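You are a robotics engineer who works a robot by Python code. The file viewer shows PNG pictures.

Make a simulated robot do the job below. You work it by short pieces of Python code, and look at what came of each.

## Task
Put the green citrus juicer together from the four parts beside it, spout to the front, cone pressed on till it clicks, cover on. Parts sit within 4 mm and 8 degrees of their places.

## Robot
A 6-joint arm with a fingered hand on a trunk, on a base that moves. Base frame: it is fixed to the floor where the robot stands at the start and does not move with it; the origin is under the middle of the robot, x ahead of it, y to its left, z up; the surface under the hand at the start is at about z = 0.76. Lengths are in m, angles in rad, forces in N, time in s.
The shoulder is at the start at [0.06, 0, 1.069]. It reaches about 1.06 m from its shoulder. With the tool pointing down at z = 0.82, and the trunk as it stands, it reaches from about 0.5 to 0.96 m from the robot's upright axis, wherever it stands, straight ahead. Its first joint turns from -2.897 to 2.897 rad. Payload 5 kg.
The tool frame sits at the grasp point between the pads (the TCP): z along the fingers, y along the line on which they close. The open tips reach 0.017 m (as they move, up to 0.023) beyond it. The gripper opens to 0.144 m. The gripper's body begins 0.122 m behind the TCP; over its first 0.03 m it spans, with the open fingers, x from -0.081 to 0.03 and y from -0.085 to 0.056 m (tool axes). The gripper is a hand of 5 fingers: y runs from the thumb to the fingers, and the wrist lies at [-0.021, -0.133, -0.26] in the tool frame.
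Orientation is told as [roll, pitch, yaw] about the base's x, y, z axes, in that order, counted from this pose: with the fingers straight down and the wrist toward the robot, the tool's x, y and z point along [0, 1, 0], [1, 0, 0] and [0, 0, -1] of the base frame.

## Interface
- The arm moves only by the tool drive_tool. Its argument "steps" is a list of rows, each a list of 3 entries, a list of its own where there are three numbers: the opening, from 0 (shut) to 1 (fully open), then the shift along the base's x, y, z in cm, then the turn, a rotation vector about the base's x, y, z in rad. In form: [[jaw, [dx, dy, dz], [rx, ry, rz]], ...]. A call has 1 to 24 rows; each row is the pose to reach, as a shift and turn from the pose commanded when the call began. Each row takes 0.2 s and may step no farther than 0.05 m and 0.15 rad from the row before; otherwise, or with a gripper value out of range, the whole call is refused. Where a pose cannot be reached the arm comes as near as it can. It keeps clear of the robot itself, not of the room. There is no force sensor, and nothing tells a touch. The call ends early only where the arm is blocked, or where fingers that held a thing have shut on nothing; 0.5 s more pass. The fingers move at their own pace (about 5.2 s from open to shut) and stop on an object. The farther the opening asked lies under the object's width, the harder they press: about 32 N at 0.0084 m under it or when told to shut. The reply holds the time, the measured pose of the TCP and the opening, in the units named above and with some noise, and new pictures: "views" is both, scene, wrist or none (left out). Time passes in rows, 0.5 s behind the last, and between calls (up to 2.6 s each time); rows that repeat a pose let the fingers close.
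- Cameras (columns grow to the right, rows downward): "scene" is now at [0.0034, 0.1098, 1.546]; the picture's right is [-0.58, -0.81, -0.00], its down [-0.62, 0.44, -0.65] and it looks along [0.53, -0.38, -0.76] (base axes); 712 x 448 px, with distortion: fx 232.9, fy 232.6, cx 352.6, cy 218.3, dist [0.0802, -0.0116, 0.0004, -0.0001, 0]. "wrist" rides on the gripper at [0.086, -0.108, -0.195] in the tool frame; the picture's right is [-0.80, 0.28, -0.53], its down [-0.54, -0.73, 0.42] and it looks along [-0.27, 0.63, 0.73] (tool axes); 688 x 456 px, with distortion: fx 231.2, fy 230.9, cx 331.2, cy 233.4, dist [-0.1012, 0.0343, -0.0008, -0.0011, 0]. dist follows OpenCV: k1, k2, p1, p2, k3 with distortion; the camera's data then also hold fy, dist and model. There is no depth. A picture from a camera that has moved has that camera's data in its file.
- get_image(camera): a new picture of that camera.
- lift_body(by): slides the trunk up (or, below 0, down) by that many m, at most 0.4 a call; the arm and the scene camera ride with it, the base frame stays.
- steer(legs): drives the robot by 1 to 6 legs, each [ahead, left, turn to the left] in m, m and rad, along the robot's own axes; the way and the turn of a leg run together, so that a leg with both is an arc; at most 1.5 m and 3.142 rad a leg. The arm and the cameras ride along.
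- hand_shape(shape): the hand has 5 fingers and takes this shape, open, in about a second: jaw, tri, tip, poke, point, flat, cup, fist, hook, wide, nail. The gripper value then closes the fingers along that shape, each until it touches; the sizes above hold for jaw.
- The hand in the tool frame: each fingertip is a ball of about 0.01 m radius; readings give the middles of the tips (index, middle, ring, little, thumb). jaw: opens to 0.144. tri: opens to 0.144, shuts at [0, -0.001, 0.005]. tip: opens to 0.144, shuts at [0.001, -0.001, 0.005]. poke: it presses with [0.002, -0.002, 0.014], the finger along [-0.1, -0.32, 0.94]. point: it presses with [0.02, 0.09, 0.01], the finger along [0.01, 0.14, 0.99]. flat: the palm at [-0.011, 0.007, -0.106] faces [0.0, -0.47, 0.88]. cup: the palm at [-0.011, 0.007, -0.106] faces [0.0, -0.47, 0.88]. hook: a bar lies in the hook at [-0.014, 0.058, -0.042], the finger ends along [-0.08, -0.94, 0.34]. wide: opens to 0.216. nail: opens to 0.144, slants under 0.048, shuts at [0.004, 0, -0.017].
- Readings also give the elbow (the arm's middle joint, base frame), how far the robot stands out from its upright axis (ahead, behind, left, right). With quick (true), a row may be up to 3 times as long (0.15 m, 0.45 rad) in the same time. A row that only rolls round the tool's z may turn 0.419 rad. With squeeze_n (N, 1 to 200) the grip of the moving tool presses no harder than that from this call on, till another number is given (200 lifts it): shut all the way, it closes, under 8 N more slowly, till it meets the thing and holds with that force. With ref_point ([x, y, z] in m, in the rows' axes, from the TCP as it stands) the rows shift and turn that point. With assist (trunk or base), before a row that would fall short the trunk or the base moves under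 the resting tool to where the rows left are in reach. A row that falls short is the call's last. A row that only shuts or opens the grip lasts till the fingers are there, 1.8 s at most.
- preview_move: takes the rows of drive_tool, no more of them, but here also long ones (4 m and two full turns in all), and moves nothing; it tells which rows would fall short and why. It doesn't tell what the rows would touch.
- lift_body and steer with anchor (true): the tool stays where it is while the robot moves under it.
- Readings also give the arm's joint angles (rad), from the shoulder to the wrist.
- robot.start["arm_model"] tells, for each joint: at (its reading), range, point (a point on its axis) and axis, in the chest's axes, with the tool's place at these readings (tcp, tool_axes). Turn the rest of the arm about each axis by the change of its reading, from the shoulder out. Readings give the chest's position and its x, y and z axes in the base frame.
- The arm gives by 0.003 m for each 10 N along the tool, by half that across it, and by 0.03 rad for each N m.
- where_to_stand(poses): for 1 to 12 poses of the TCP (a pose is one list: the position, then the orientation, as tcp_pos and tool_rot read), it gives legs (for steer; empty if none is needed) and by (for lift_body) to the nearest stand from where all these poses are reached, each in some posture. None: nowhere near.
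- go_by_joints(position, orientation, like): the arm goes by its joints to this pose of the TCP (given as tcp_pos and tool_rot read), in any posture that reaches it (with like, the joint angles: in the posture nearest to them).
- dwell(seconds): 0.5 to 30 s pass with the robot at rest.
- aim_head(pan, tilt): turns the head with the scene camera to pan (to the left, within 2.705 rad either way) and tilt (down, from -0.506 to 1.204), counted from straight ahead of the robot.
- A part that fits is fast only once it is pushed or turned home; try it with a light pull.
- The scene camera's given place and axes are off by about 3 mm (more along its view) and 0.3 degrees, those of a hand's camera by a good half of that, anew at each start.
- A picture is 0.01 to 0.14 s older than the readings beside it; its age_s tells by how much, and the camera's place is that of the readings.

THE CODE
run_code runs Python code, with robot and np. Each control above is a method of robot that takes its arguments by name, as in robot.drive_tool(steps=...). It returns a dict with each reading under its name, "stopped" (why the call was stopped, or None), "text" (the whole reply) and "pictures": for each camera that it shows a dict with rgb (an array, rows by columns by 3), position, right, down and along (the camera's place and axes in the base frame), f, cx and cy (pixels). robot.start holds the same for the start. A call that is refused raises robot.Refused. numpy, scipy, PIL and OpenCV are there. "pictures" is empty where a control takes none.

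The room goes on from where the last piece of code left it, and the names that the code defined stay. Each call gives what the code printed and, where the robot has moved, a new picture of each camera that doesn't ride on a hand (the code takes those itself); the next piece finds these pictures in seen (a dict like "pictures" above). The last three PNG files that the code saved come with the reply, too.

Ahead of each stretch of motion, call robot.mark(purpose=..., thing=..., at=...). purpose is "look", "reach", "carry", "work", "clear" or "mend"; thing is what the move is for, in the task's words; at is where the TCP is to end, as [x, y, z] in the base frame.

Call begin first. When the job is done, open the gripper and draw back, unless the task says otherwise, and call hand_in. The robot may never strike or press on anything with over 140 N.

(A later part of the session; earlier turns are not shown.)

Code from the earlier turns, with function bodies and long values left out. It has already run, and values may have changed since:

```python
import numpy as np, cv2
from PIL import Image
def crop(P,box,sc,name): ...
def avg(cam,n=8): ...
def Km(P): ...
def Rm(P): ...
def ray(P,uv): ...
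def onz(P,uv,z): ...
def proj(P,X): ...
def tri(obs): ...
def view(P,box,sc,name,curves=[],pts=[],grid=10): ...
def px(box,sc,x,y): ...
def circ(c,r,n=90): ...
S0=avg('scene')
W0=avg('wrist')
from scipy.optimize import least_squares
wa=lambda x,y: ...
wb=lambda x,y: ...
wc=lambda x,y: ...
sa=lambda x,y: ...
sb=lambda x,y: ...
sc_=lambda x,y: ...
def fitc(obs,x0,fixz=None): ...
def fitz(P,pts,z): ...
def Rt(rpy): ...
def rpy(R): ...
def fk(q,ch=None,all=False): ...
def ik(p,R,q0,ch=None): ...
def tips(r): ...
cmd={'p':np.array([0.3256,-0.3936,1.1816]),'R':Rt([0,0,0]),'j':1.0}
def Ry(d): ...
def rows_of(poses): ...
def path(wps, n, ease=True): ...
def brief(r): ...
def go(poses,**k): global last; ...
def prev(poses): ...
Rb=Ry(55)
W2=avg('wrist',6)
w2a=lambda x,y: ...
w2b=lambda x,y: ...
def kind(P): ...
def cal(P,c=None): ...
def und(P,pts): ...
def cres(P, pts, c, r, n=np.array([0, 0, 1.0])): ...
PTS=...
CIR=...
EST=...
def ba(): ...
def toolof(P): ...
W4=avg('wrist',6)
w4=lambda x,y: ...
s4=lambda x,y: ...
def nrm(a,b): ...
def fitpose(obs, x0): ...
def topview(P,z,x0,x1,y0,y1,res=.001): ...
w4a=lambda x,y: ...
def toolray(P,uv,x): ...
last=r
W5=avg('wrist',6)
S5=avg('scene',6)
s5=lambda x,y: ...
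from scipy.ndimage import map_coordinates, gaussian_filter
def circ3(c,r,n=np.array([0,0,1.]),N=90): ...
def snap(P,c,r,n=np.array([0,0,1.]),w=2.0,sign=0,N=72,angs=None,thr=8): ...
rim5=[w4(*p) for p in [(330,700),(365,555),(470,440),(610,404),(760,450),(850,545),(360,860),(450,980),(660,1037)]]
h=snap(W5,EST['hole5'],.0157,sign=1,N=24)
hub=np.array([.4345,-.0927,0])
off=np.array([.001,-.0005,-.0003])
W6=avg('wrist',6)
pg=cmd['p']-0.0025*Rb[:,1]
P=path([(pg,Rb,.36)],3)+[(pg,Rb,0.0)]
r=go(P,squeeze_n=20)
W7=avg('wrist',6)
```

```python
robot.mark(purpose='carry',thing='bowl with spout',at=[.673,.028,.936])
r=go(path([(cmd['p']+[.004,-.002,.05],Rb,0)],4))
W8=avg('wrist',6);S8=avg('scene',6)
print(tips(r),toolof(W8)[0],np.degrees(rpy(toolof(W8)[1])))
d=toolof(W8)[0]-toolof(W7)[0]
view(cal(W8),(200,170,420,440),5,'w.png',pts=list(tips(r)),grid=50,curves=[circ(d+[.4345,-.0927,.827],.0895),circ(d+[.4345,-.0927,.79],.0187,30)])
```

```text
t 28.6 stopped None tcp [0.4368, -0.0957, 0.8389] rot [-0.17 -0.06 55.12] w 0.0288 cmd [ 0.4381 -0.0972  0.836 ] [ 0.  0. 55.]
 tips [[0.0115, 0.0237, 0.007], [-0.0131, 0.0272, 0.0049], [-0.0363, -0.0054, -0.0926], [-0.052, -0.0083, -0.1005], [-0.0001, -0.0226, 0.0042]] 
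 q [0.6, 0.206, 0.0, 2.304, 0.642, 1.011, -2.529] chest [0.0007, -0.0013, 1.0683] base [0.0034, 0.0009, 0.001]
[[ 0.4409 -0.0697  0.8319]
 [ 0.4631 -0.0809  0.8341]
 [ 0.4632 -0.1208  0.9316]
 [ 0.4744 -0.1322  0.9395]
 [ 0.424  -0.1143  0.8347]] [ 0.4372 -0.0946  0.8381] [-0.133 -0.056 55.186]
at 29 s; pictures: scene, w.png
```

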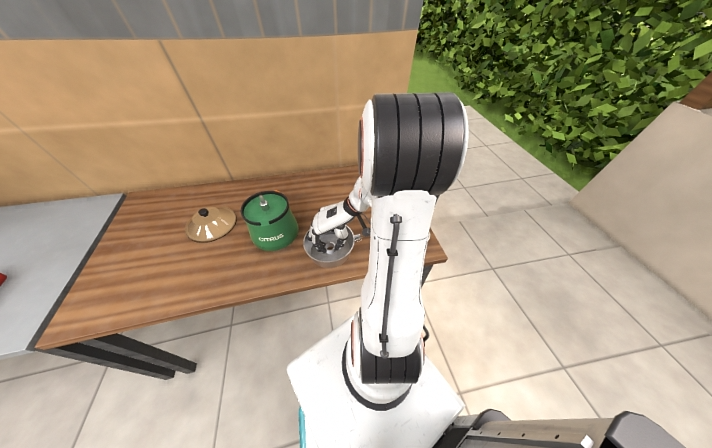

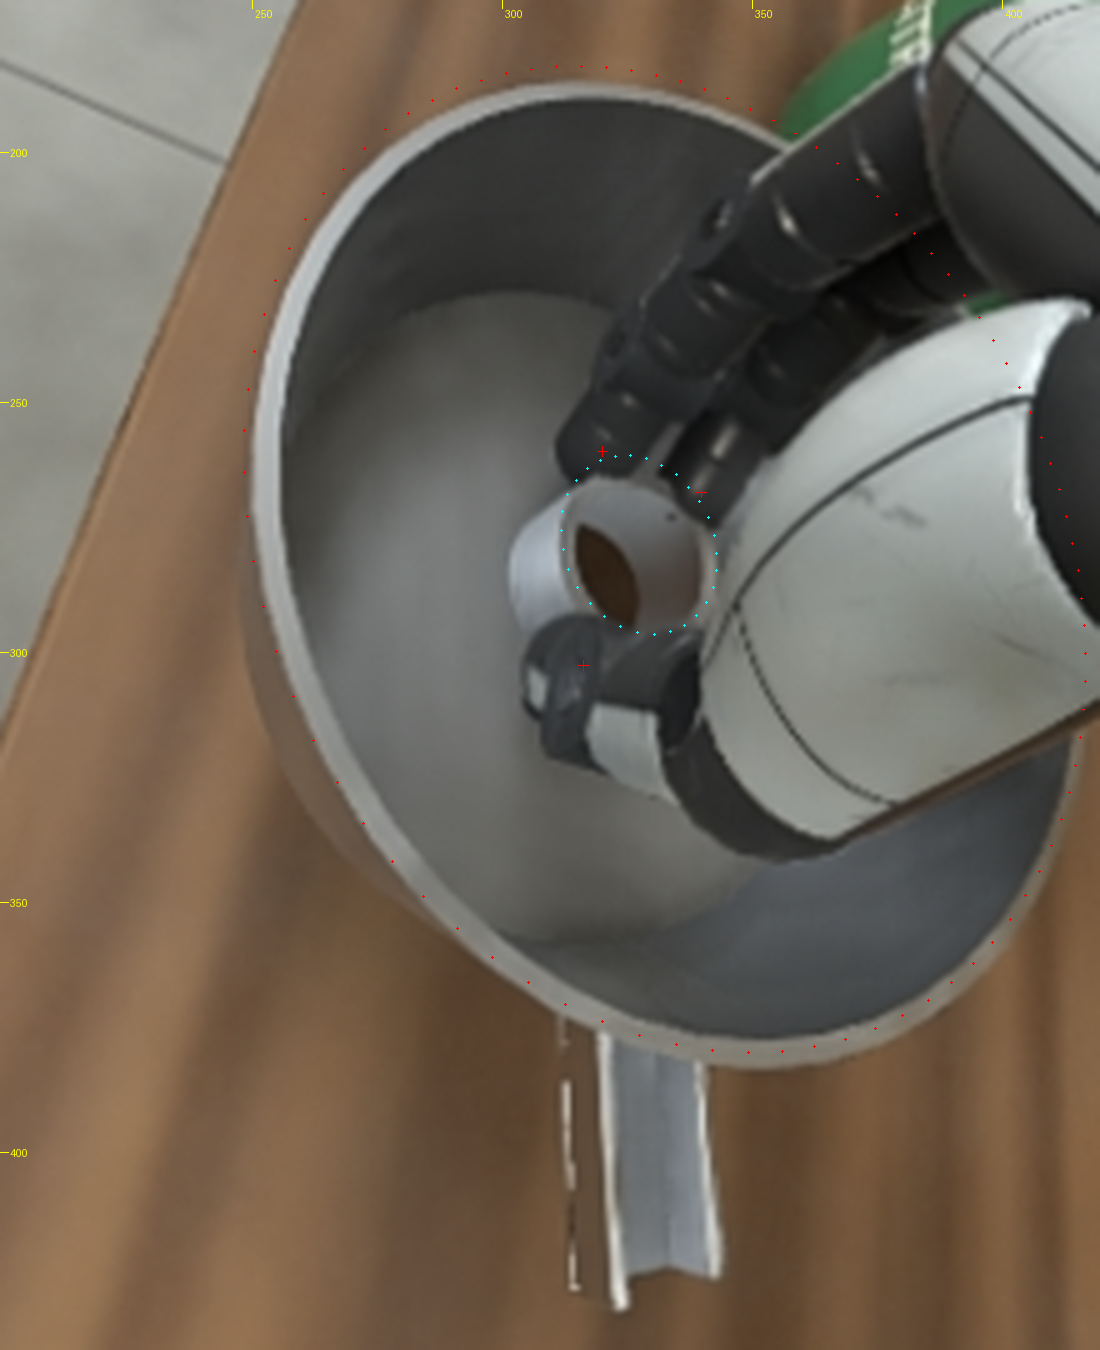

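```python
def fitpose(obs,x0):
    def res(x):
        n=nrm(x[3],x[4]); return np.concatenate([cres(P,pts,x[:3]+dz*n,r,n) for P,pts,dz,r in obs if len(pts)])
    s=least_squares(res,x0,x_scale=.001,loss='soft_l1',f_scale=.4); return s.x,np.sqrt(np.mean(s.fun**2))
w6=lambda x,y:px((200,170),6,x,y); w8=lambda x,y:px((200,170),5,x,y)
# inner top edge of the rim is the sharpest feature
ri6=snap(W6,[.4345,-.0927,.827],.0855,w=3,sign=1);ri5=snap(W5,[.4345,-.0927,.827],.0855,w=2.5,sign=1)
def inl(P,pts,z):
    pts=list(pts)
    for it in range(25):
        x,_=fitz(cal(P),pts,z);e=np.abs(cres(cal(P),pts,x[:3],x[3]))
        if e.max()<.45:break
        pts.pop(int(e.argmax()))
    return pts
ri6=inl(W6,ri6,.827);ri5=inl(W5,ri5,.827);print(len(ri6),len(ri5))
CIR['rimin5']=[(W5,ri5),(W6,ri6)];EST['rimin5']=np.array([.4345,-.0927,.827,.0855])
CIR['holec5']=[(W5,snap(W5,EST['hole5'],.0153,sign=1,N=24)),(W6,snap(W6,EST['hole5'],.0153,sign=1,N=24))];EST['holec5']=np.r_[EST['hole5'],.0153]
CIR['floor5'].append((W6,[w6(*p) for p in [(420,432),(500,388),(580,377),(680,395),(540,1110),(650,1135),(760,1112)]]))
ba()
view(W8,(200,170,420,440),5,'w.png',pts=snap(W8,d+[.433,-.094,.827],.0855,w=4,sign=1),grid=50)
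view(S8,(290,205,370,275),13,'s.png')
```

```text
50 50
tip [0.6736 0.0302 0.9744] [[-0.2, 0.33], [-0.27, 0.43], [0.22, -0.06], [-0.04, 0.15], [0.22, -0.08]]
shoulder [0.6724 0.0285 0.9413] [[-0.09, -0.22], [0.13, -0.16], [-0.21, 0.02], [0.1, 0.1]]
hole [ 0.4805 -0.1469  0.7896] [[0.1, -0.06], [0.16, 0.09], [-0.02, -0.06]]
knob [0.8656 0.2242 0.8453] [[-0.06, 0.08], [-0.05, -0.12]]
nL [0.6061 0.0718 0.9182] [[0.06, -0.3], [0.19, -0.02], [-0.09, 0.13], [-0.06, -0.04]]
hole4 [ 0.4459 -0.0859  0.788 ] [[0.05, -0.01], [0.1, 0.14]]
hole5 [ 0.4345 -0.0928  0.7919] [[-0.03, 0.02], [-0.09, -0.08]]
rim [ 0.4808 -0.1466  0.8273  0.09  ] [0.23, 0.12, 0.44]
floor [ 0.4811 -0.1476  0.7679  0.071 ] [0.36, 0.2, 0.27]
deck [0.6731 0.028  0.9134 0.0758] [0.16, 0.13, 0.3, 0.18]
rim4 [ 0.4452 -0.0856  0.8265  0.0894] [0.55, 0.31]
rim5 [ 0.4347 -0.0927  0.8291  0.0894] [0.55, 0.31]
floor5 [ 0.4352 -0.0928  0.7696  0.0706] [0.42, 0.28, 0.39]
rimin5 [ 0.4363 -0.0924  0.827   0.0859] [0.12, 0.11]
holec5 [ 0.4366 -0.0922  0.7878  0.0155] [0.06, 0.07]
{'w': array([-0.0002,  0.0006, -0.0021,  0.0008, -0.006 ,  0.0038]), 's': array([-0.0003,  0.0021, -0.0017,  0.0004,  0.0003,  0.006 ])}
at 29 s; pictures: w.png, s.png
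```

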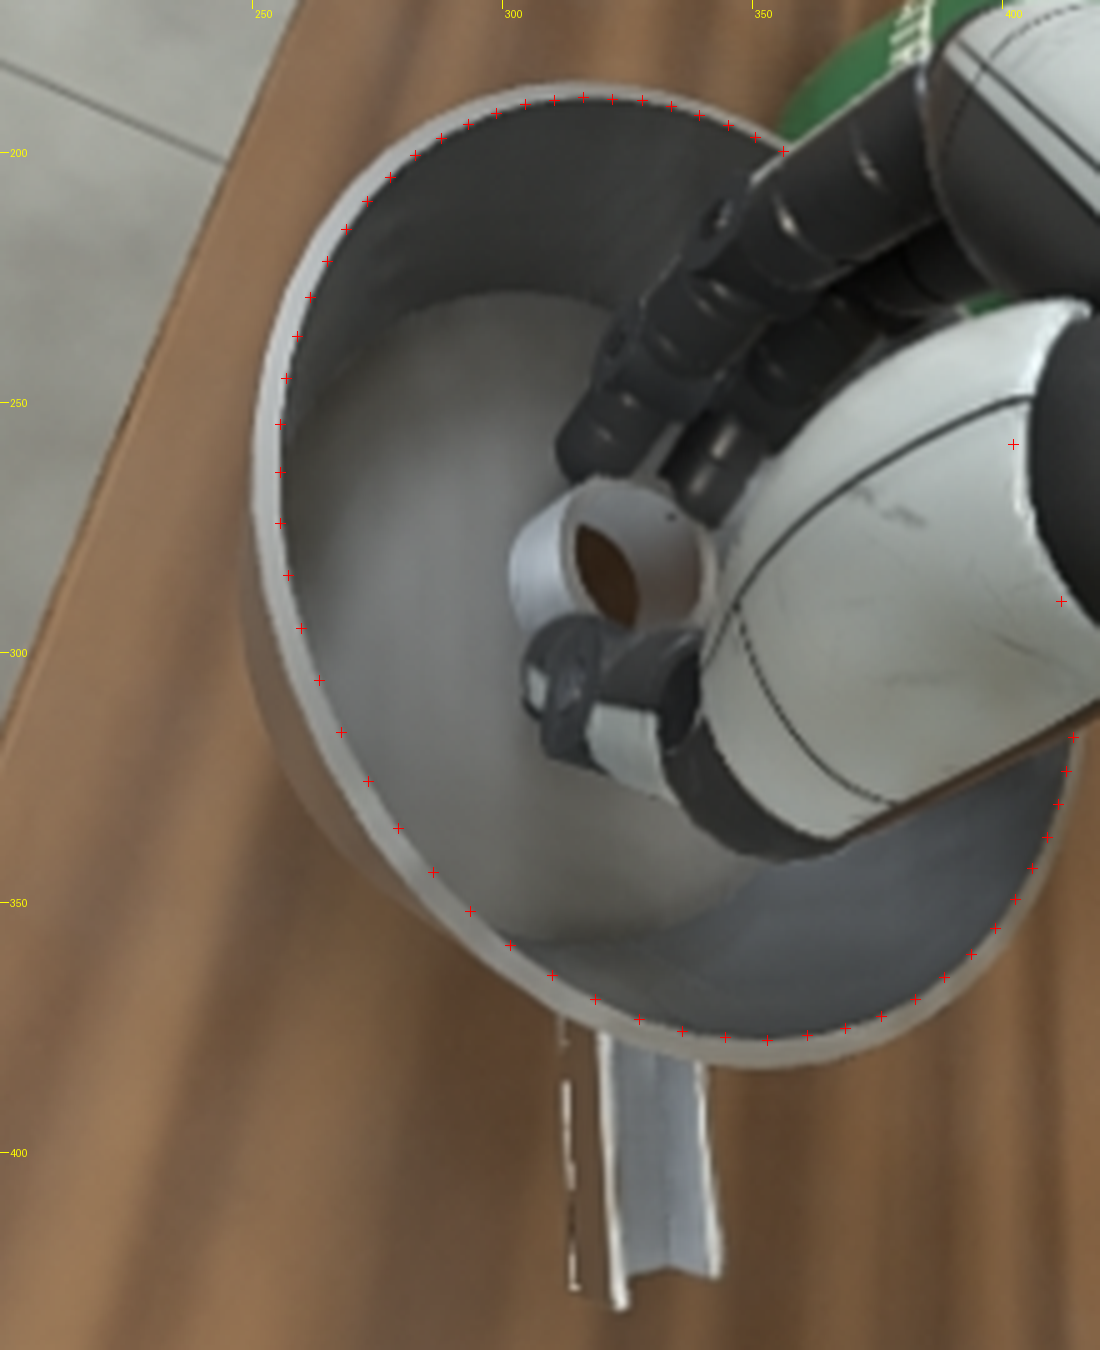

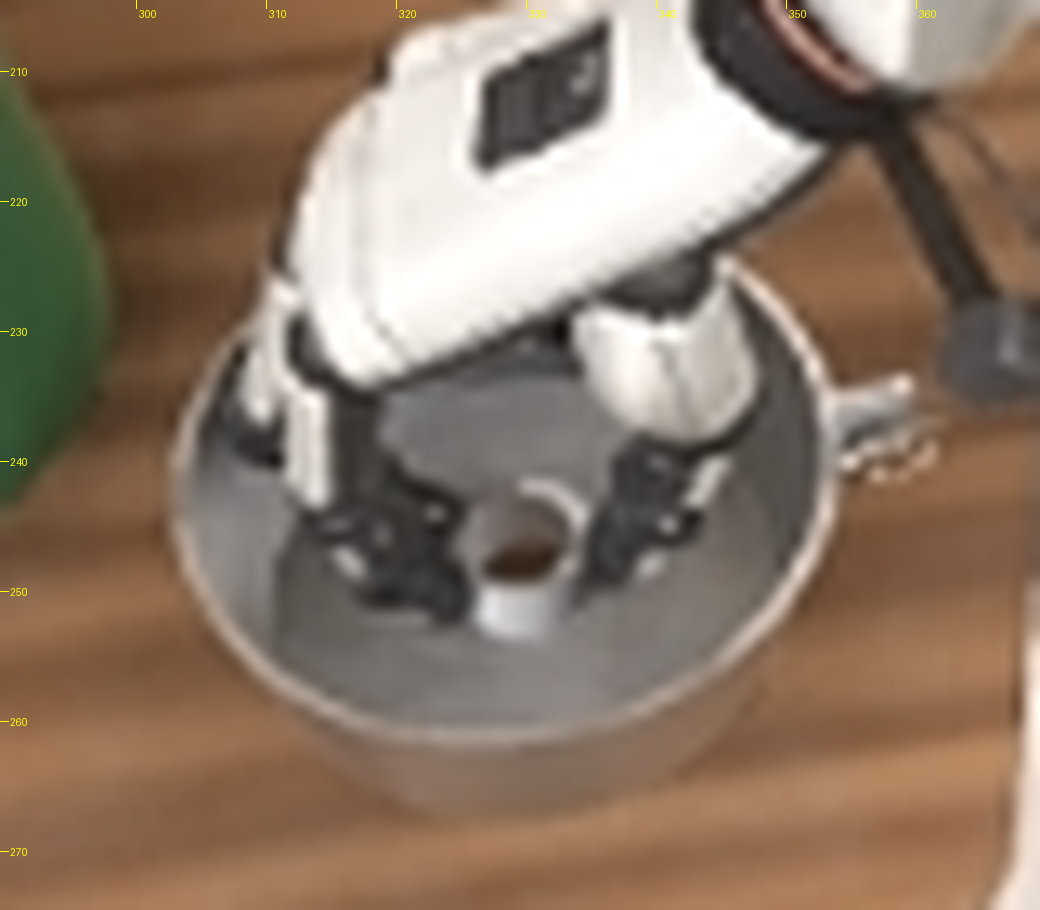

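```python
def inlp(P,pts,x0,r):
    pts=list(pts)
    for it in range(30):
        x,_=fitpose([(cal(P),pts,0,r)],x0);e=np.abs(cres(cal(P),pts,x[:3],r,nrm(x[3],x[4])))
        if e.max()<.45:break
        pts.pop(int(e.argmax()))
    return x,pts
def onplane(P,uv,c,n):
    d=ray(P,uv);o=P['position'];return o+d*((c-o)@n)/(d@n)
x8,p8=inlp(W8,snap(W8,d+[.433,-.094,.827],.0855,w=4,sign=1),np.r_[d+[.433,-.094,.827],0,0],.0858)
p,R=toolof(W8);n8=nrm(*x8[3:]);print(x8,len(p8),'in tool',R.T@(x8[:3]-p),R.T@n8)
def spout(P,x,uvs):
    n=nrm(*x[3:]);c=x[:3]-.047*n;e=[onplane(cal(P),u,c,n)-c for u in uvs];m=np.mean(e,0);return np.degrees(np.arctan2(m[1],m[0])),np.linalg.norm(m),np.linalg.norm(e[0]-e[1]),np.linalg.norm(e,axis=1)
print(spout(W8,x8,[w8(621,1306),w8(715,1273)]))
print(spout(W5,np.array([.4363,-.0924,.827,0,0]),[px((240,365),12,306,715),px((240,365),12,513,686)]))
print(spout(W0,np.array([.4808,-.1466,.8273,0,0]),[wb(1060,712),wb(1030,778)]))
nR=tri([(cal(W0),wa(248,555)),(cal(S0),sa(510,555)),(cal(W4),w4a(155,308)),(cal(W2),w2b(247,432))]);print(nR)
for q in [EST['nL'],nR[0]]: print(np.degrees(np.arctan2(q[1]-.0285,q[0]-.673)))
Rp=Ry(-48)
P=path([(np.array([.46,-.095,.96]),Ry(25),0),(np.array([.57,-.06,1.02]),Rp,0)],20)
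q=last['joint angles']
for p_,R_,j in P[::2]:
    q,e=ik(p_,R_,q);print(p_,q.round(2))
prev(P)
```

```text
[ 0.4398 -0.0952  0.8781  0.0014  0.0053] 52 in tool [-0.0026  0.001  -0.04  ] [-0.0004  0.0061 -1.    ]
(np.float64(-100.13108905927498), np.float64(0.12633676828175064), np.float64(0.01917740254940645), array([0.1271, 0.1263]))
(np.float64(-103.80179015643814), np.float64(0.12637625611437128), np.float64(0.01973062879478238), array([0.1267, 0.1268]))
(np.float64(-83.40726546437813), np.float64(0.12657810768335856), np.float64(0.020996502950009995), array([0.1264, 0.1276]))
(array([0.5942, 0.0464, 0.9183]), [array([-0.38, -0.1 ]), array([-0.02,  0.23]), array([ 0.76, -0.11]), array([0.11, 0.47])])
147.08369649808702
167.21145281923168
[ 0.4388 -0.0972  0.8431] [ 0.6   0.19  0.    2.3   0.64  1.01 -2.5 ]
[ 0.4431 -0.097   0.8811] [ 0.6   0.07  0.    2.33  0.64  1.   -2.33]
[ 0.4519 -0.096   0.9356] [ 0.57 -0.09  0.    2.35  0.61  0.95 -2.01]
[ 0.463  -0.0946  0.9646] [ 0.52 -0.2   0.    2.36  0.59  0.83 -1.68]
[ 0.4763 -0.0918  0.9813] [ 0.44 -0.26  0.    2.37  0.5   0.68 -1.27]
[ 0.492  -0.0875  0.9954] [ 0.33 -0.29  0.    2.36  0.24  0.55 -0.72]
[ 0.51   -0.0817  1.0066] [ 0.21 -0.28  0.    2.32 -0.2   0.53 -0.04]
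[ 0.5303 -0.0746  1.0145] [ 0.1  -0.23  0.    2.26 -0.6   0.63  0.53]
[ 0.5526 -0.0665  1.019 ] [-0.   -0.14  0.    2.16 -0.85  0.81  0.89]
[ 0.5672 -0.0611  1.02  ] [-0.05 -0.07  0.    2.09 -0.94  0.93  1.03]
every row is in reach
fingertips at the last pose, as now bent (base frame): [[0.594, -0.069, 1.016], [0.578, -0.088, 1.017], [0.539, -0.079, 1.115], [0.525, -0.088, 1.122], [0.554, -0.042, 1.018]]
at 29 s; pictures: scene
```

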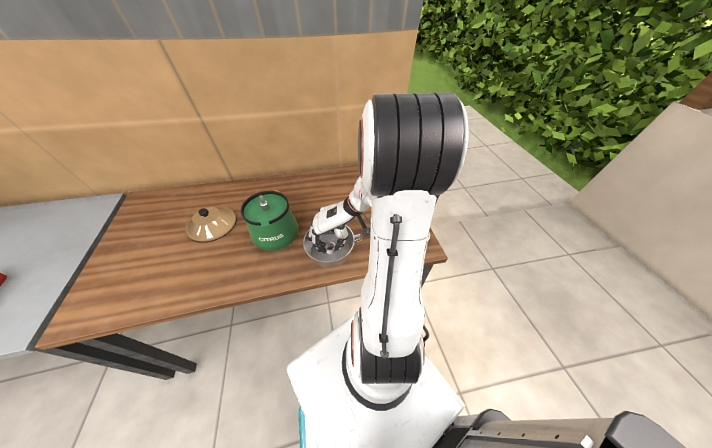

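```python
r=go(P)
W9=avg('wrist',8);S9=avg('scene',8)
print(toolof(W9)[0],np.degrees(rpy(toolof(W9)[1])))
view(cal(W9),(60,150,440,456),3.6,'w.png',pts=[EST['tip'],EST['shoulder']],grid=50,curves=[circ(EST['deck'][:3],.0758)])
```

```text
t 33.1 stopped None tcp [0.5705, -0.0582, 1.0216] rot [  0.    -0.11 -47.9 ] w 0.0287 cmd [ 0.57 -0.06  1.02] [  0.   0. -48.]
 tips [[0.0115, 0.0237, 0.007], [-0.0131, 0.0272, 0.0049], [-0.0363, -0.0054, -0.0926], [-0.052, -0.0083, -0.1005], [-0.0001, -0.0226, 0.0042]] 
 q [-0.063, -0.061, 0.0, 2.079, -0.955, 0.955, 1.059] chest [0.002, 0.0006, 1.069] base [0.0034, 0.0009, 0.001]
[ 0.5699 -0.0599  1.0218] [ -0.1326  -0.069  -47.9274]
at 33 s; pictures: scene, w.png
```

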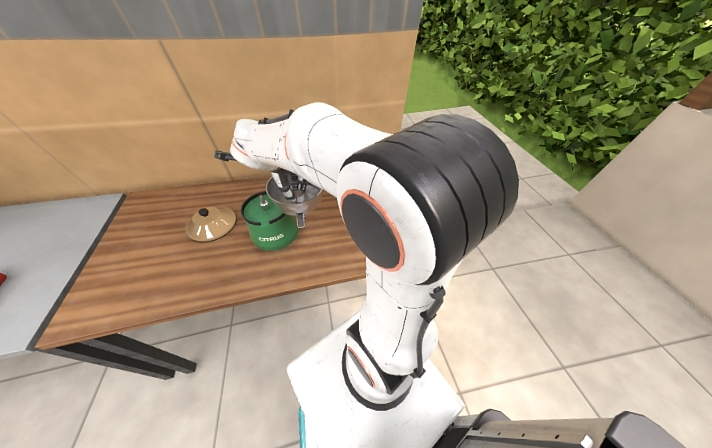

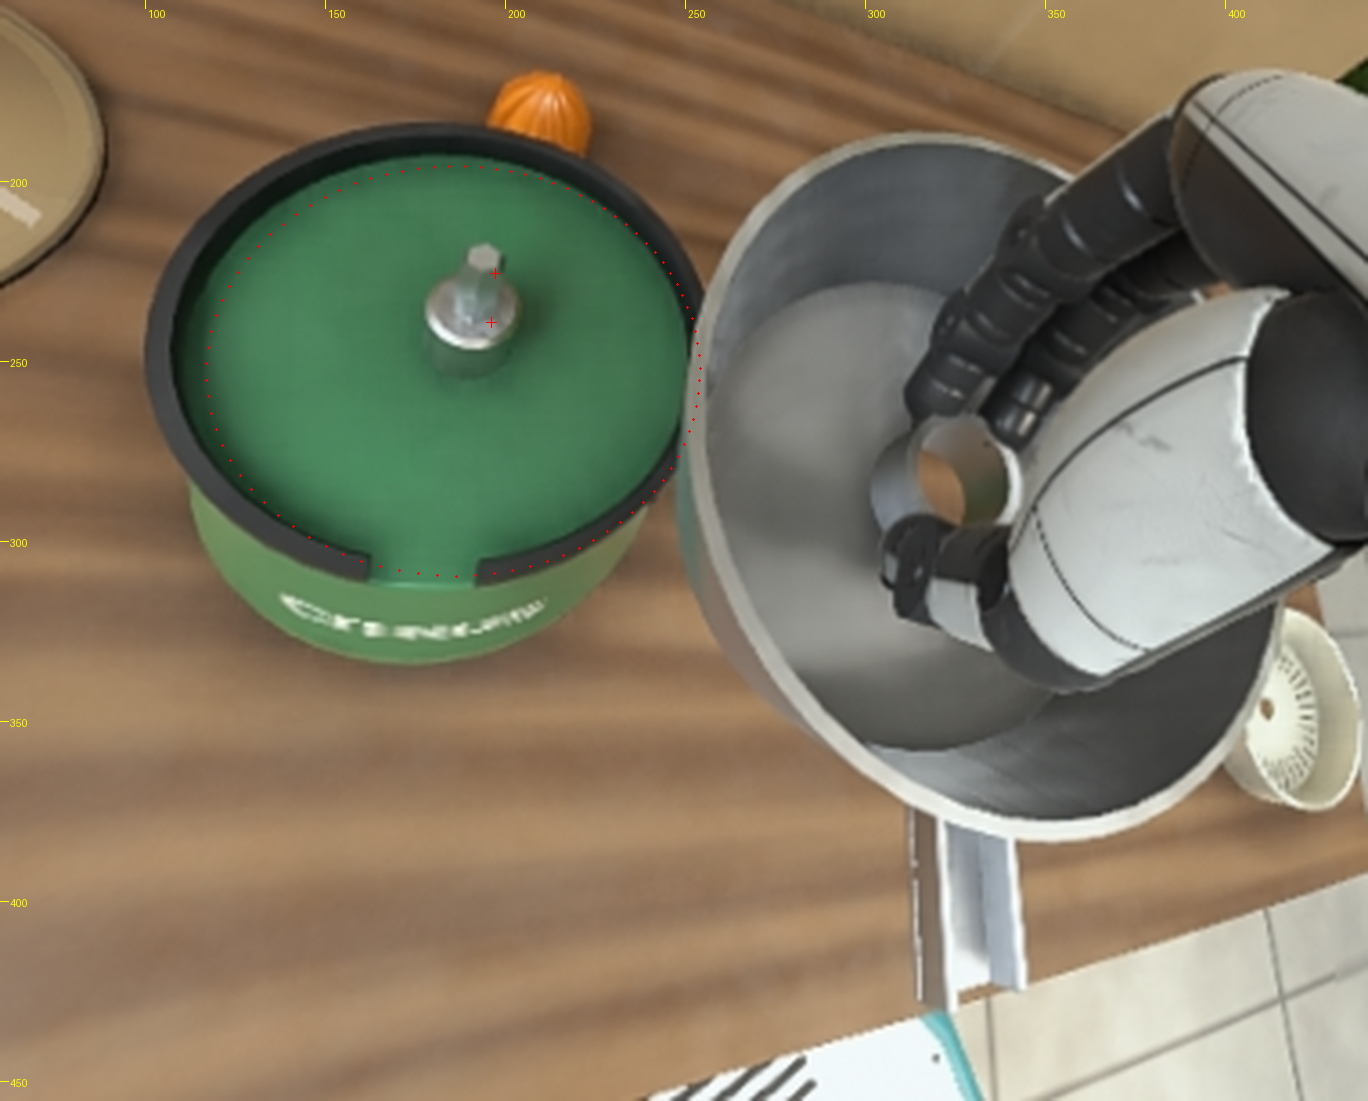

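```python
view(W9,(165,208,220,263),18,'a.png');view(W9,(145,290,210,325),16,'b.png')
w9=lambda x,y:px((60,150),3.6,x,y)
PTS['tip'].append((W9,w9(485,258)));PTS['shoulder'].append((W9,w9(473,308)))
dk=[w9(*p) for p in [(185,345),(222,255),(310,185),(440,154),(560,178),(650,255),(688,350),(650,470),(560,540),(300,525),(215,450)]]
CIR['deck'].append((W9,dk))
ba()
view(cal(W9),(90,170,270,340),7,'w.png',pts=[EST['tip'],EST['shoulder']]+dk,grid=50,curves=[circ(EST['deck'][:3],EST['deck'][3])])
```

```text
tip [0.6777 0.0297 0.9737] [[-0.03, 0.44], [-0.02, 0.37], [0.36, 0.06], [0.2, 0.17], [0.27, -0.11], [-0.31, 0.29]]
shoulder [0.678  0.0297 0.9395] [[-0.13, -0.44], [-0.15, -0.11], [-0.36, -0.08], [-0.2, 0.11], [0.31, -0.23]]
hole [ 0.4837 -0.1472  0.7872] [[0.08, -0.03], [0.17, 0.11], [0.01, -0.06]]
knob [0.872  0.2259 0.8441] [[-0.07, 0.1], [-0.06, -0.15]]
nL [0.6103 0.0724 0.9169] [[0.05, -0.34], [0.22, -0.04], [-0.11, 0.13], [-0.06, -0.02]]
hole4 [ 0.4486 -0.086   0.7859] [[0.05, -0.02], [0.11, 0.15]]
hole5 [ 0.4375 -0.0931  0.7895] [[-0.03, 0.02], [-0.08, -0.08]]
rim [ 0.484  -0.147   0.8252  0.0905] [0.23, 0.12, 0.44]
floor [ 0.4845 -0.1478  0.7651  0.0715] [0.39, 0.21, 0.28]
deck [0.6782 0.0288 0.9119 0.0762] [0.18, 0.16, 0.31, 0.16, 0.54]
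rim4 [ 0.448  -0.0858  0.8247  0.0899] [0.57, 0.32]
rim5 [ 0.4378 -0.0931  0.827   0.09  ] [0.56, 0.31]
floor5 [ 0.438  -0.0932  0.7677  0.0709] [0.42, 0.29, 0.39]
rimin5 [ 0.439  -0.0929  0.8256  0.0862] [0.13, 0.11]
holec5 [ 0.4392 -0.0927  0.7864  0.0156] [0.06, 0.07]
{'w': array([ 0.0013,  0.0019, -0.0006, -0.0004, -0.0066,  0.0017]), 's': array([ 0.0001,  0.0015, -0.0034, -0.    ,  0.0017,  0.0043])}
at 33 s; pictures: a.png, b.png, w.png
```

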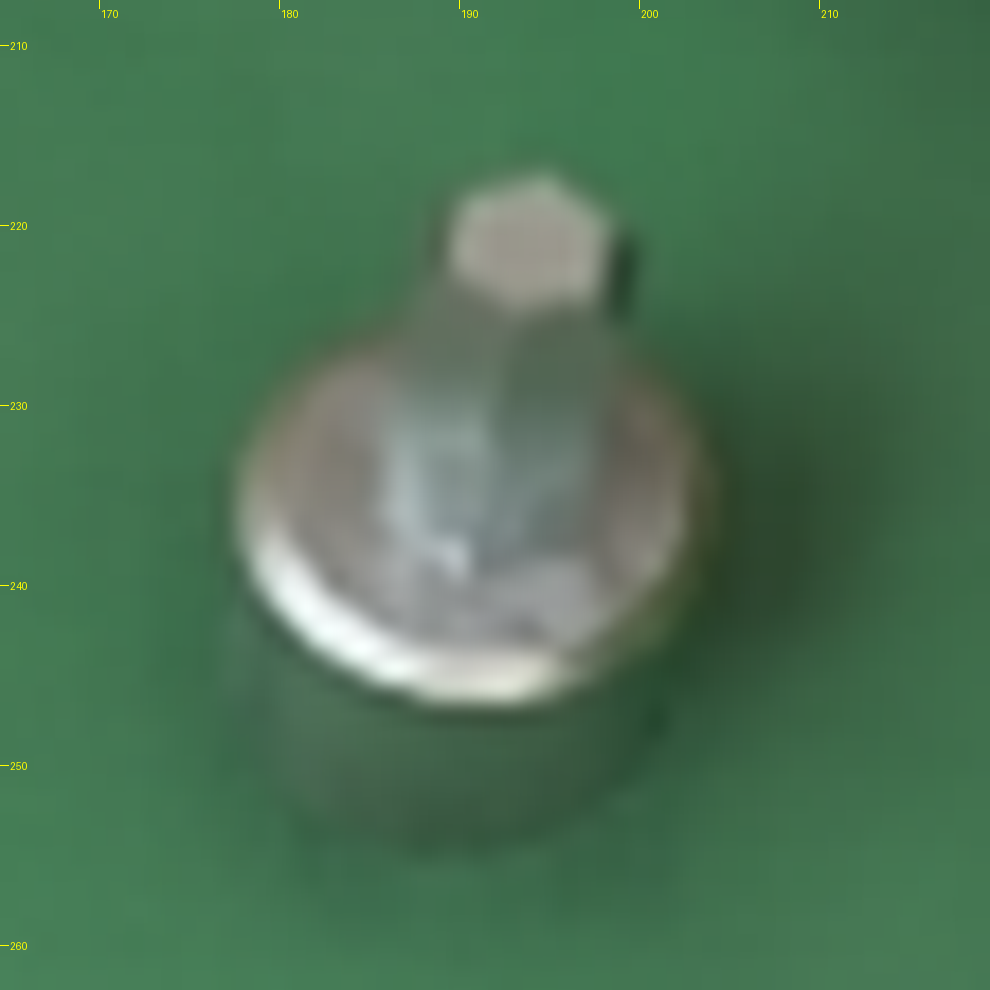

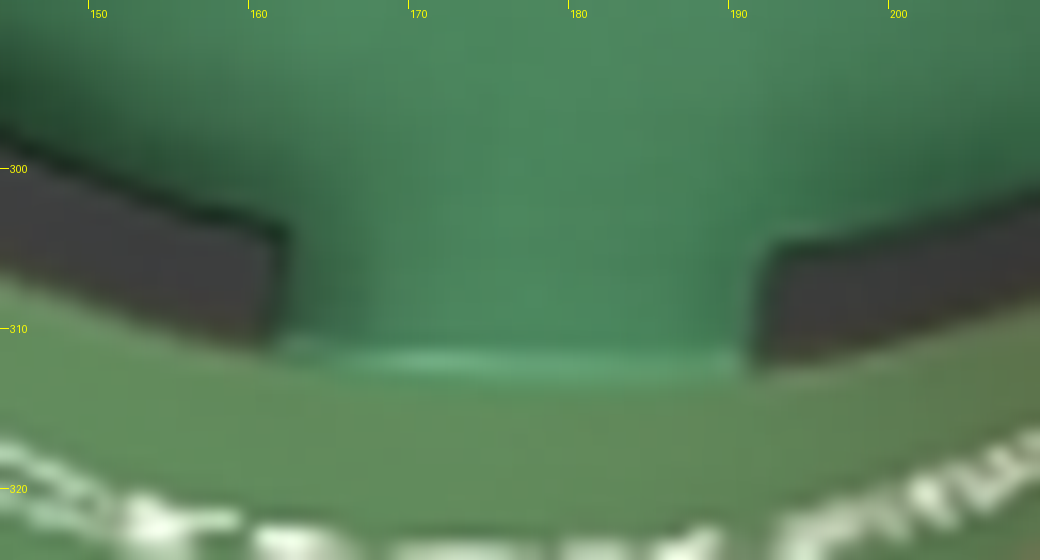

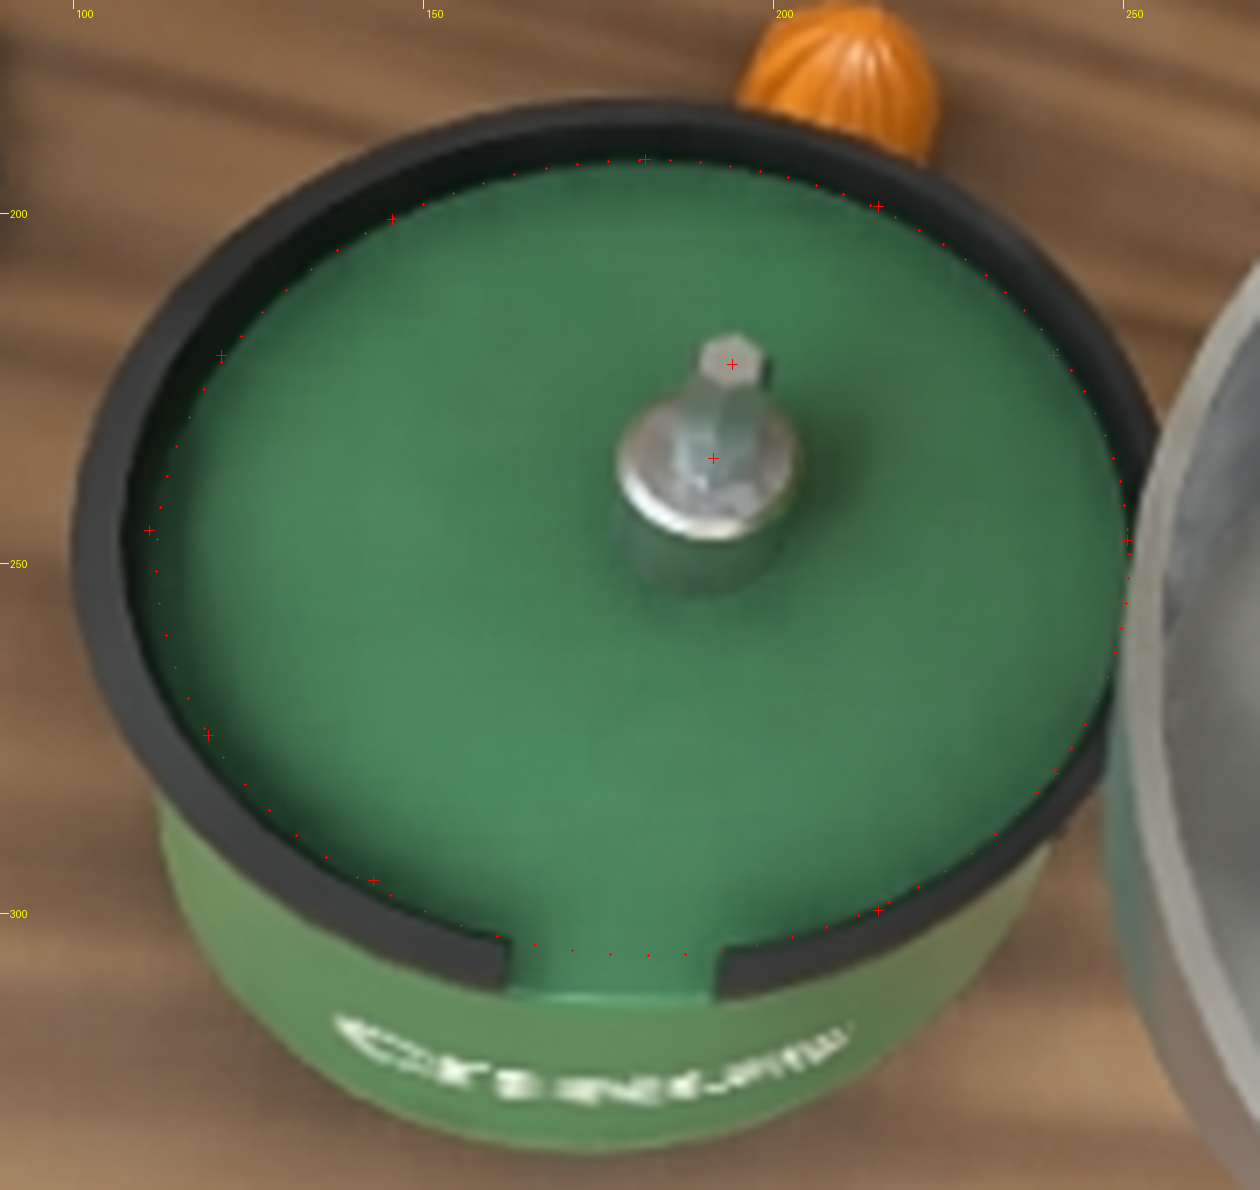

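```python
w9a=lambda x,y:px((165,208),18,x,y);w9b=lambda x,y:px((145,290),16,x,y);w9c=lambda x,y:px((90,170),7,x,y)
PTS['tip']=[(W0,wa(519,322)),(S0,sa(396,205)),(W2,w2b(992,405)),(W4,w4a(893,280)),(W9,w9a(530,243))]
PTS['shoulder'][-1]=(W9,w9a(477,493))
CIR['deck'][-1]=(W9,[w9c(*p) for p in [(222,360),(392,222),(520,175),(645,160),(780,175),(878,209),(1055,348),(1115,475)]])
CIR['ringtop']=[(W9,[w9c(*p) for p in [(70,560),(120,395),(250,245),(430,135),(640,97),(930,168),(1080,298),(1150,410),(100,700),(230,865),(420,972),(800,992),(950,928)]]),
 (W0,[wa(*p) for p in [(160,400),(200,320),(300,280),(400,278),(600,330),(720,410),(790,490),(810,560)]]),(S0,[sa(*p) for p in [(135,400),(170,310),(260,215),(400,155),(520,142),(660,168),(740,245),(765,320)]]),
 (W4,[w4a(*p) for p in [(200,111),(300,145),(420,230),(520,325),(760,603),(860,748),(930,895),(947,985)]])];EST['ringtop']=np.array([.678,.029,.922,.083])
ba()
C=EST['shoulder'].copy();zr=EST['ringtop'][2]
e=[onz(cal(W9),w9b(*p),zr)-C for p in [(288,232),(272,347),(770,245),(752,370)]];print(np.degrees([np.arctan2(a[1],a[0]) for a in e]),np.linalg.norm(e[0]-e[2]))
NOTCH=np.degrees(np.arctan2(*np.mean(e,0)[[1,0]]));print('notch',NOTCH)
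hx=[onz(cal(W9),w9a(*p),EST['tip'][2])-EST['tip'] for p in [(550,172),(612,222),(600,290),(515,315),(445,265),(463,198)]];print([(round(np.degrees(np.arctan2(a[1],a[0]))),round(np.linalg.norm(a),4)) for a in hx])
print('shoulder r',fitz(cal(W9),[w9a(*p) for p in [(235,510),(300,640),(480,707),(650,640),(720,500),(660,380),(300,375)]],.938))
p9,R9=toolof(W9);p8_,R8=toolof(W8)
c0=p9+R9@R8.T@(x8[:3]-p8_)
x9,pp=inlp(W9,snap(W9,c0,.086,w=4,sign=1),np.r_[c0,0,0],.0862);n9=nrm(*x9[3:]);print(x9,len(pp),R9.T@(x9[:3]-p9))
print('hub top seen',onplane(cal(W9),w9(962,472),x9[:3]-.039*n9,n9),x9[:3]-.039*n9)
sp=spout(W9,x9,[w9(950,1008),w9(1021,988)]);print(sp)
view(cal(W9),(240,180,420,440),5,'w.png',grid=50,curves=[circ3(x9[:3],.0862,n9),circ3(x9[:3]-.039*n9,.0156,n9,30),circ3(x9[:3]-.058*n9,.071,n9),circ3(x9[:3]-.062*n9,.0156,n9,30)])
```

```text
tip [0.6782 0.0303 0.974 ] [[0.17, 0.33], [-0.1, 0.3], [0.48, 0.0], [0.33, 0.13], [-0.34, 0.41]]
shoulder [0.6783 0.0301 0.9398] [[0.11, -0.45], [-0.17, -0.16], [-0.25, -0.04], [-0.05, 0.16], [0.14, 0.04]]
hole [ 0.4834 -0.1464  0.788 ] [[0.09, -0.03], [0.17, 0.1], [0.0, -0.07]]
knob [0.8713 0.2263 0.845 ] [[-0.07, 0.09], [-0.05, -0.14]]
nL [0.6103 0.073  0.9173] [[0.15, -0.33], [0.2, -0.03], [-0.15, 0.1], [-0.07, -0.05]]
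hole4 [ 0.4485 -0.0853  0.7863] [[0.05, -0.02], [0.1, 0.14]]
hole5 [ 0.4366 -0.0927  0.7894] [[-0.03, 0.01], [-0.07, -0.06]]
rim [ 0.4838 -0.1463  0.8257  0.0904] [0.25, 0.12, 0.45]
floor [ 0.484  -0.147   0.7661  0.0713] [0.38, 0.2, 0.28]
deck [0.6781 0.0294 0.9122 0.0761] [0.19, 0.15, 0.33, 0.15, 0.22]
rim4 [ 0.4479 -0.0851  0.825   0.0899] [0.58, 0.32]
rim5 [ 0.4371 -0.0926  0.8263  0.0899] [0.57, 0.33]
floor5 [ 0.4367 -0.0928  0.7685  0.0705] [0.43, 0.25, 0.38]
rimin5 [ 0.4376 -0.0926  0.8265  0.0855] [0.13, 0.12]
holec5 [ 0.4377 -0.0924  0.7876  0.0154] [0.06, 0.08]
ringtop [0.676  0.0291 0.9235 0.0835] [0.83, 0.62, 0.25, 0.31]
{'w': array([ 0.0011,  0.0017, -0.0003, -0.0009, -0.0053,  0.0007]), 's': array([-0.0005,  0.0012, -0.0039,  0.0007,  0.0013,  0.0041])}
[146.743  147.968  168.0683 167.0717] 0.02855205820076985
notch 157.46698289667216
[(-26, np.float64(0.0057)), (-75, np.float64(0.0052)), (-131, np.float64(0.0044)), (159, np.float64(0.004)), (90, np.float64(0.0043)), (30, np.float64(0.0048))]
shoulder r (array([0.6786, 0.0299, 0.938 , 0.014 ]), np.float64(0.0002350782347453793))
[ 0.568  -0.0648  1.0599  0.0024 -0.004 ] 52 [-0.0048  0.0024 -0.038 ]
hub top seen [ 0.5691 -0.0638  1.0209] [ 0.5679 -0.0647  1.0209]
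(np.float64(156.74341437329298), np.float64(0.1262407363135773), np.float64(0.02012214034093955), array([0.1266, 0.1267]))
at 33 s; pictures: w.png
```

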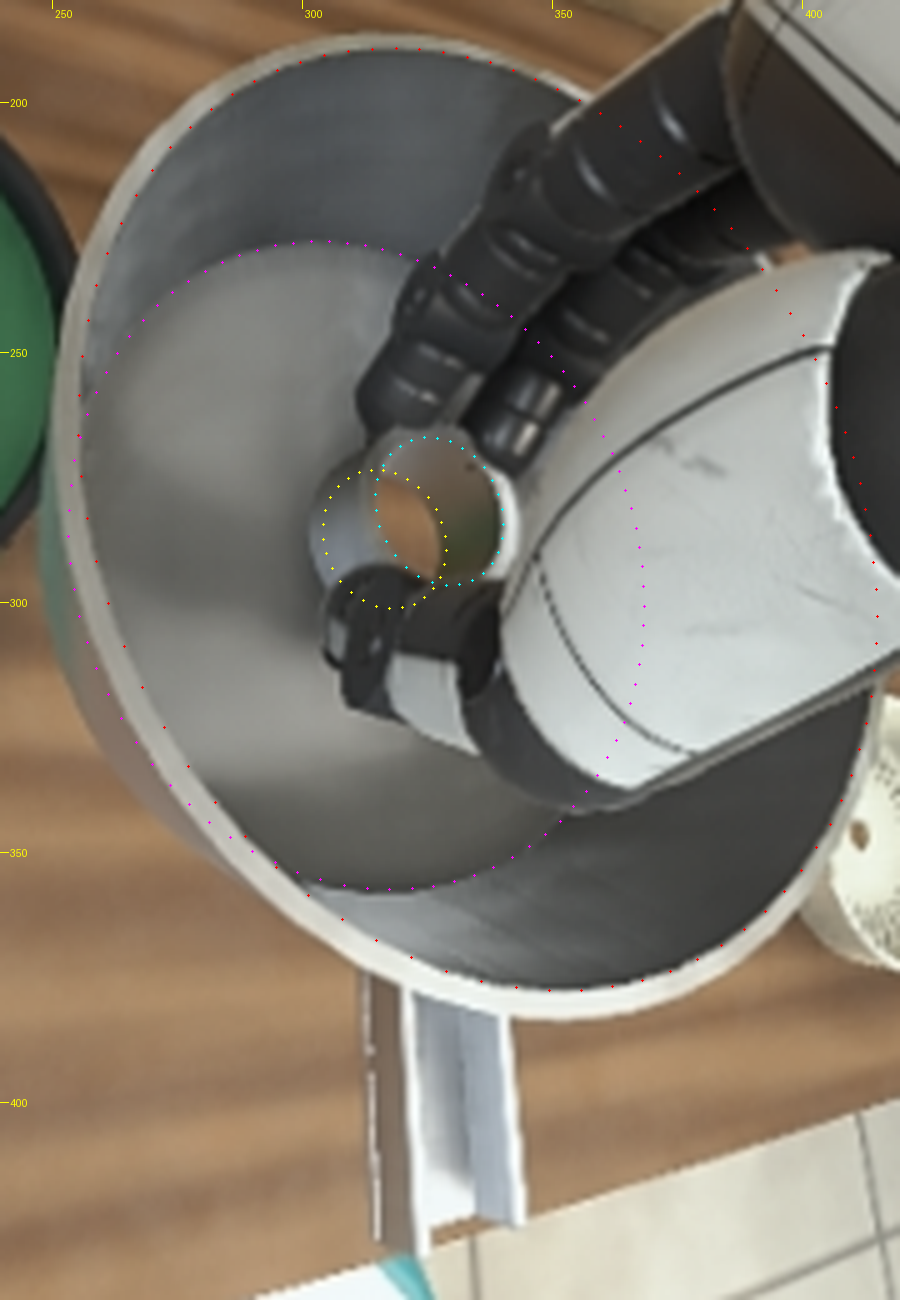

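```python
Rp=Ry(-47.3);C=np.array([.6783,.030,0]);bt=np.array([-.004,.002,0])
pt=C-Rp@bt
P=path([(pt+[-.006,-.005,1.018],Rp,0),(pt+[0,0,1.006],Rp,0),(pt+[0,0,.969],Rp,0)],13)
r=go(P)
W10=avg('wrist',8);S10=avg('scene',8)
p10,R10=toolof(W10);print(p10,np.degrees(rpy(R10)),'target',pt)
c0=p10+R10@R9.T@(x9[:3]-p9)
x10,pp=inlp(W10,snap(W10,c0,.086,w=4,sign=1),np.r_[c0,0,0],.0858);n10=nrm(*x10[3:]);print(x10,len(pp))
view(cal(W10),(280,235,370,325),12,'w.png',grid=10,curves=[circ3(x10[:3]-.039*n10,.0156,n10,30)],pts=[EST['tip']])
view(cal(S10),(215,150,315,260),10,'s.png',pts=[EST['tip']],curves=[circ3(x10[:3],.0895,n10)])
```

```text
t 36.9 stopped None tcp [0.6789, 0.0353, 0.9699] rot [ -0.06   0.17 -47.1 ] w 0.0284 cmd [0.6799 0.0342 0.969 ] [  0.    0.  -47.3]
 tips [[0.0133, 0.0222, 0.0055], [-0.0131, 0.0272, 0.0049], [-0.0363, -0.0054, -0.0926], [-0.052, -0.0083, -0.1005], [-0.0002, -0.0235, 0.0046]] 
 q [-0.225, 0.311, 0.0, 1.758, -1.019, 1.014, 1.215] chest [0.0014, 0.0012, 1.0691] base [0.0034, 0.0009, 0.001]
[0.6799 0.0351 0.9702] [ -0.0017   0.0829 -46.9941] target [0.6799 0.0342 0.    ]
[ 0.6769  0.0309  1.0091 -0.0224 -0.0126] 52
at 37 s; pictures: scene, w.png, s.png
```

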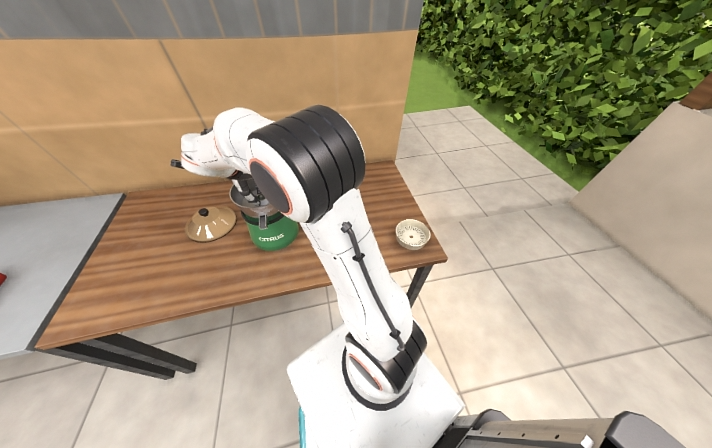

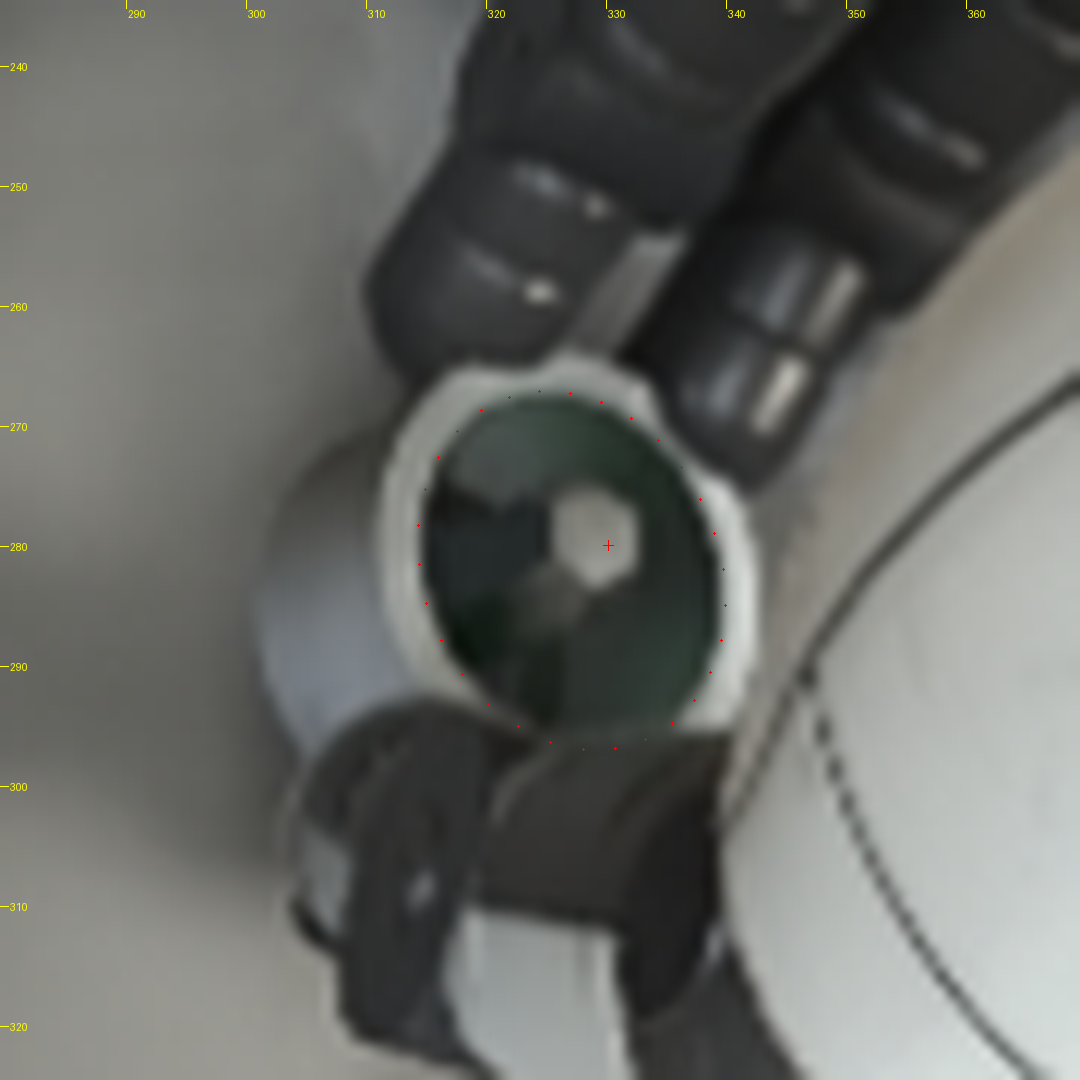

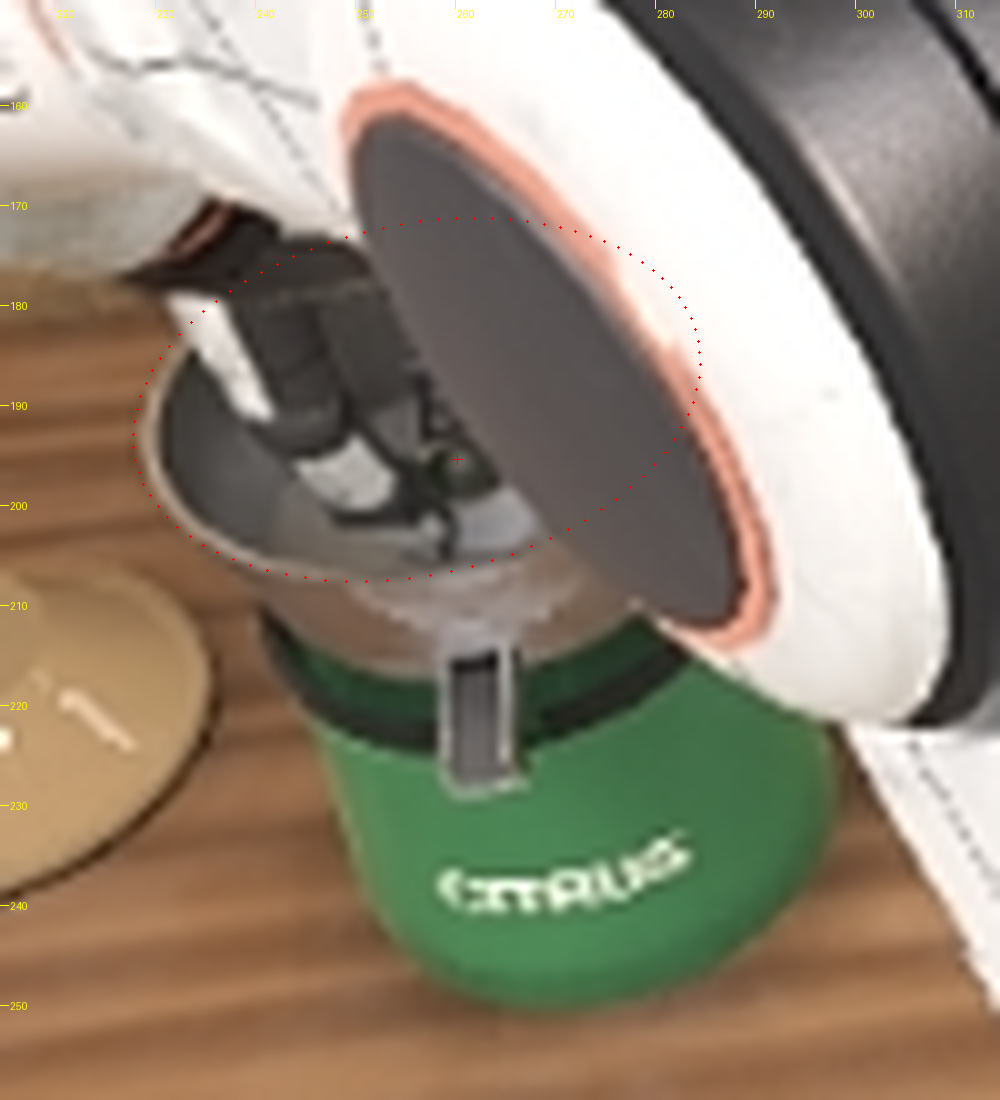

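```python
t10=onz(cal(W10),px((280,235),12,595,535),.974);print('tip',t10,'hub bottom',x10[:3]-.062*n10,'hub top',x10[:3]-.039*n10)
view(cal(W10),(260,360,380,456),10,'a.png',grid=10,curves=[circ([.678,.03,.9235],.0835)],pts=[C+[0,0,.9235]+.0835*np.array([np.cos(a),np.sin(a),0]) for a in np.radians([147.9,167.1])])
view(S10,(388,212,438,256),22,'s.png')
```

```text
tip [0.6795 0.0312 0.974 ] hub bottom [0.6782 0.0317 0.9471] hub top [0.6777 0.0314 0.9701]
at 37 s; pictures: a.png, s.png
```

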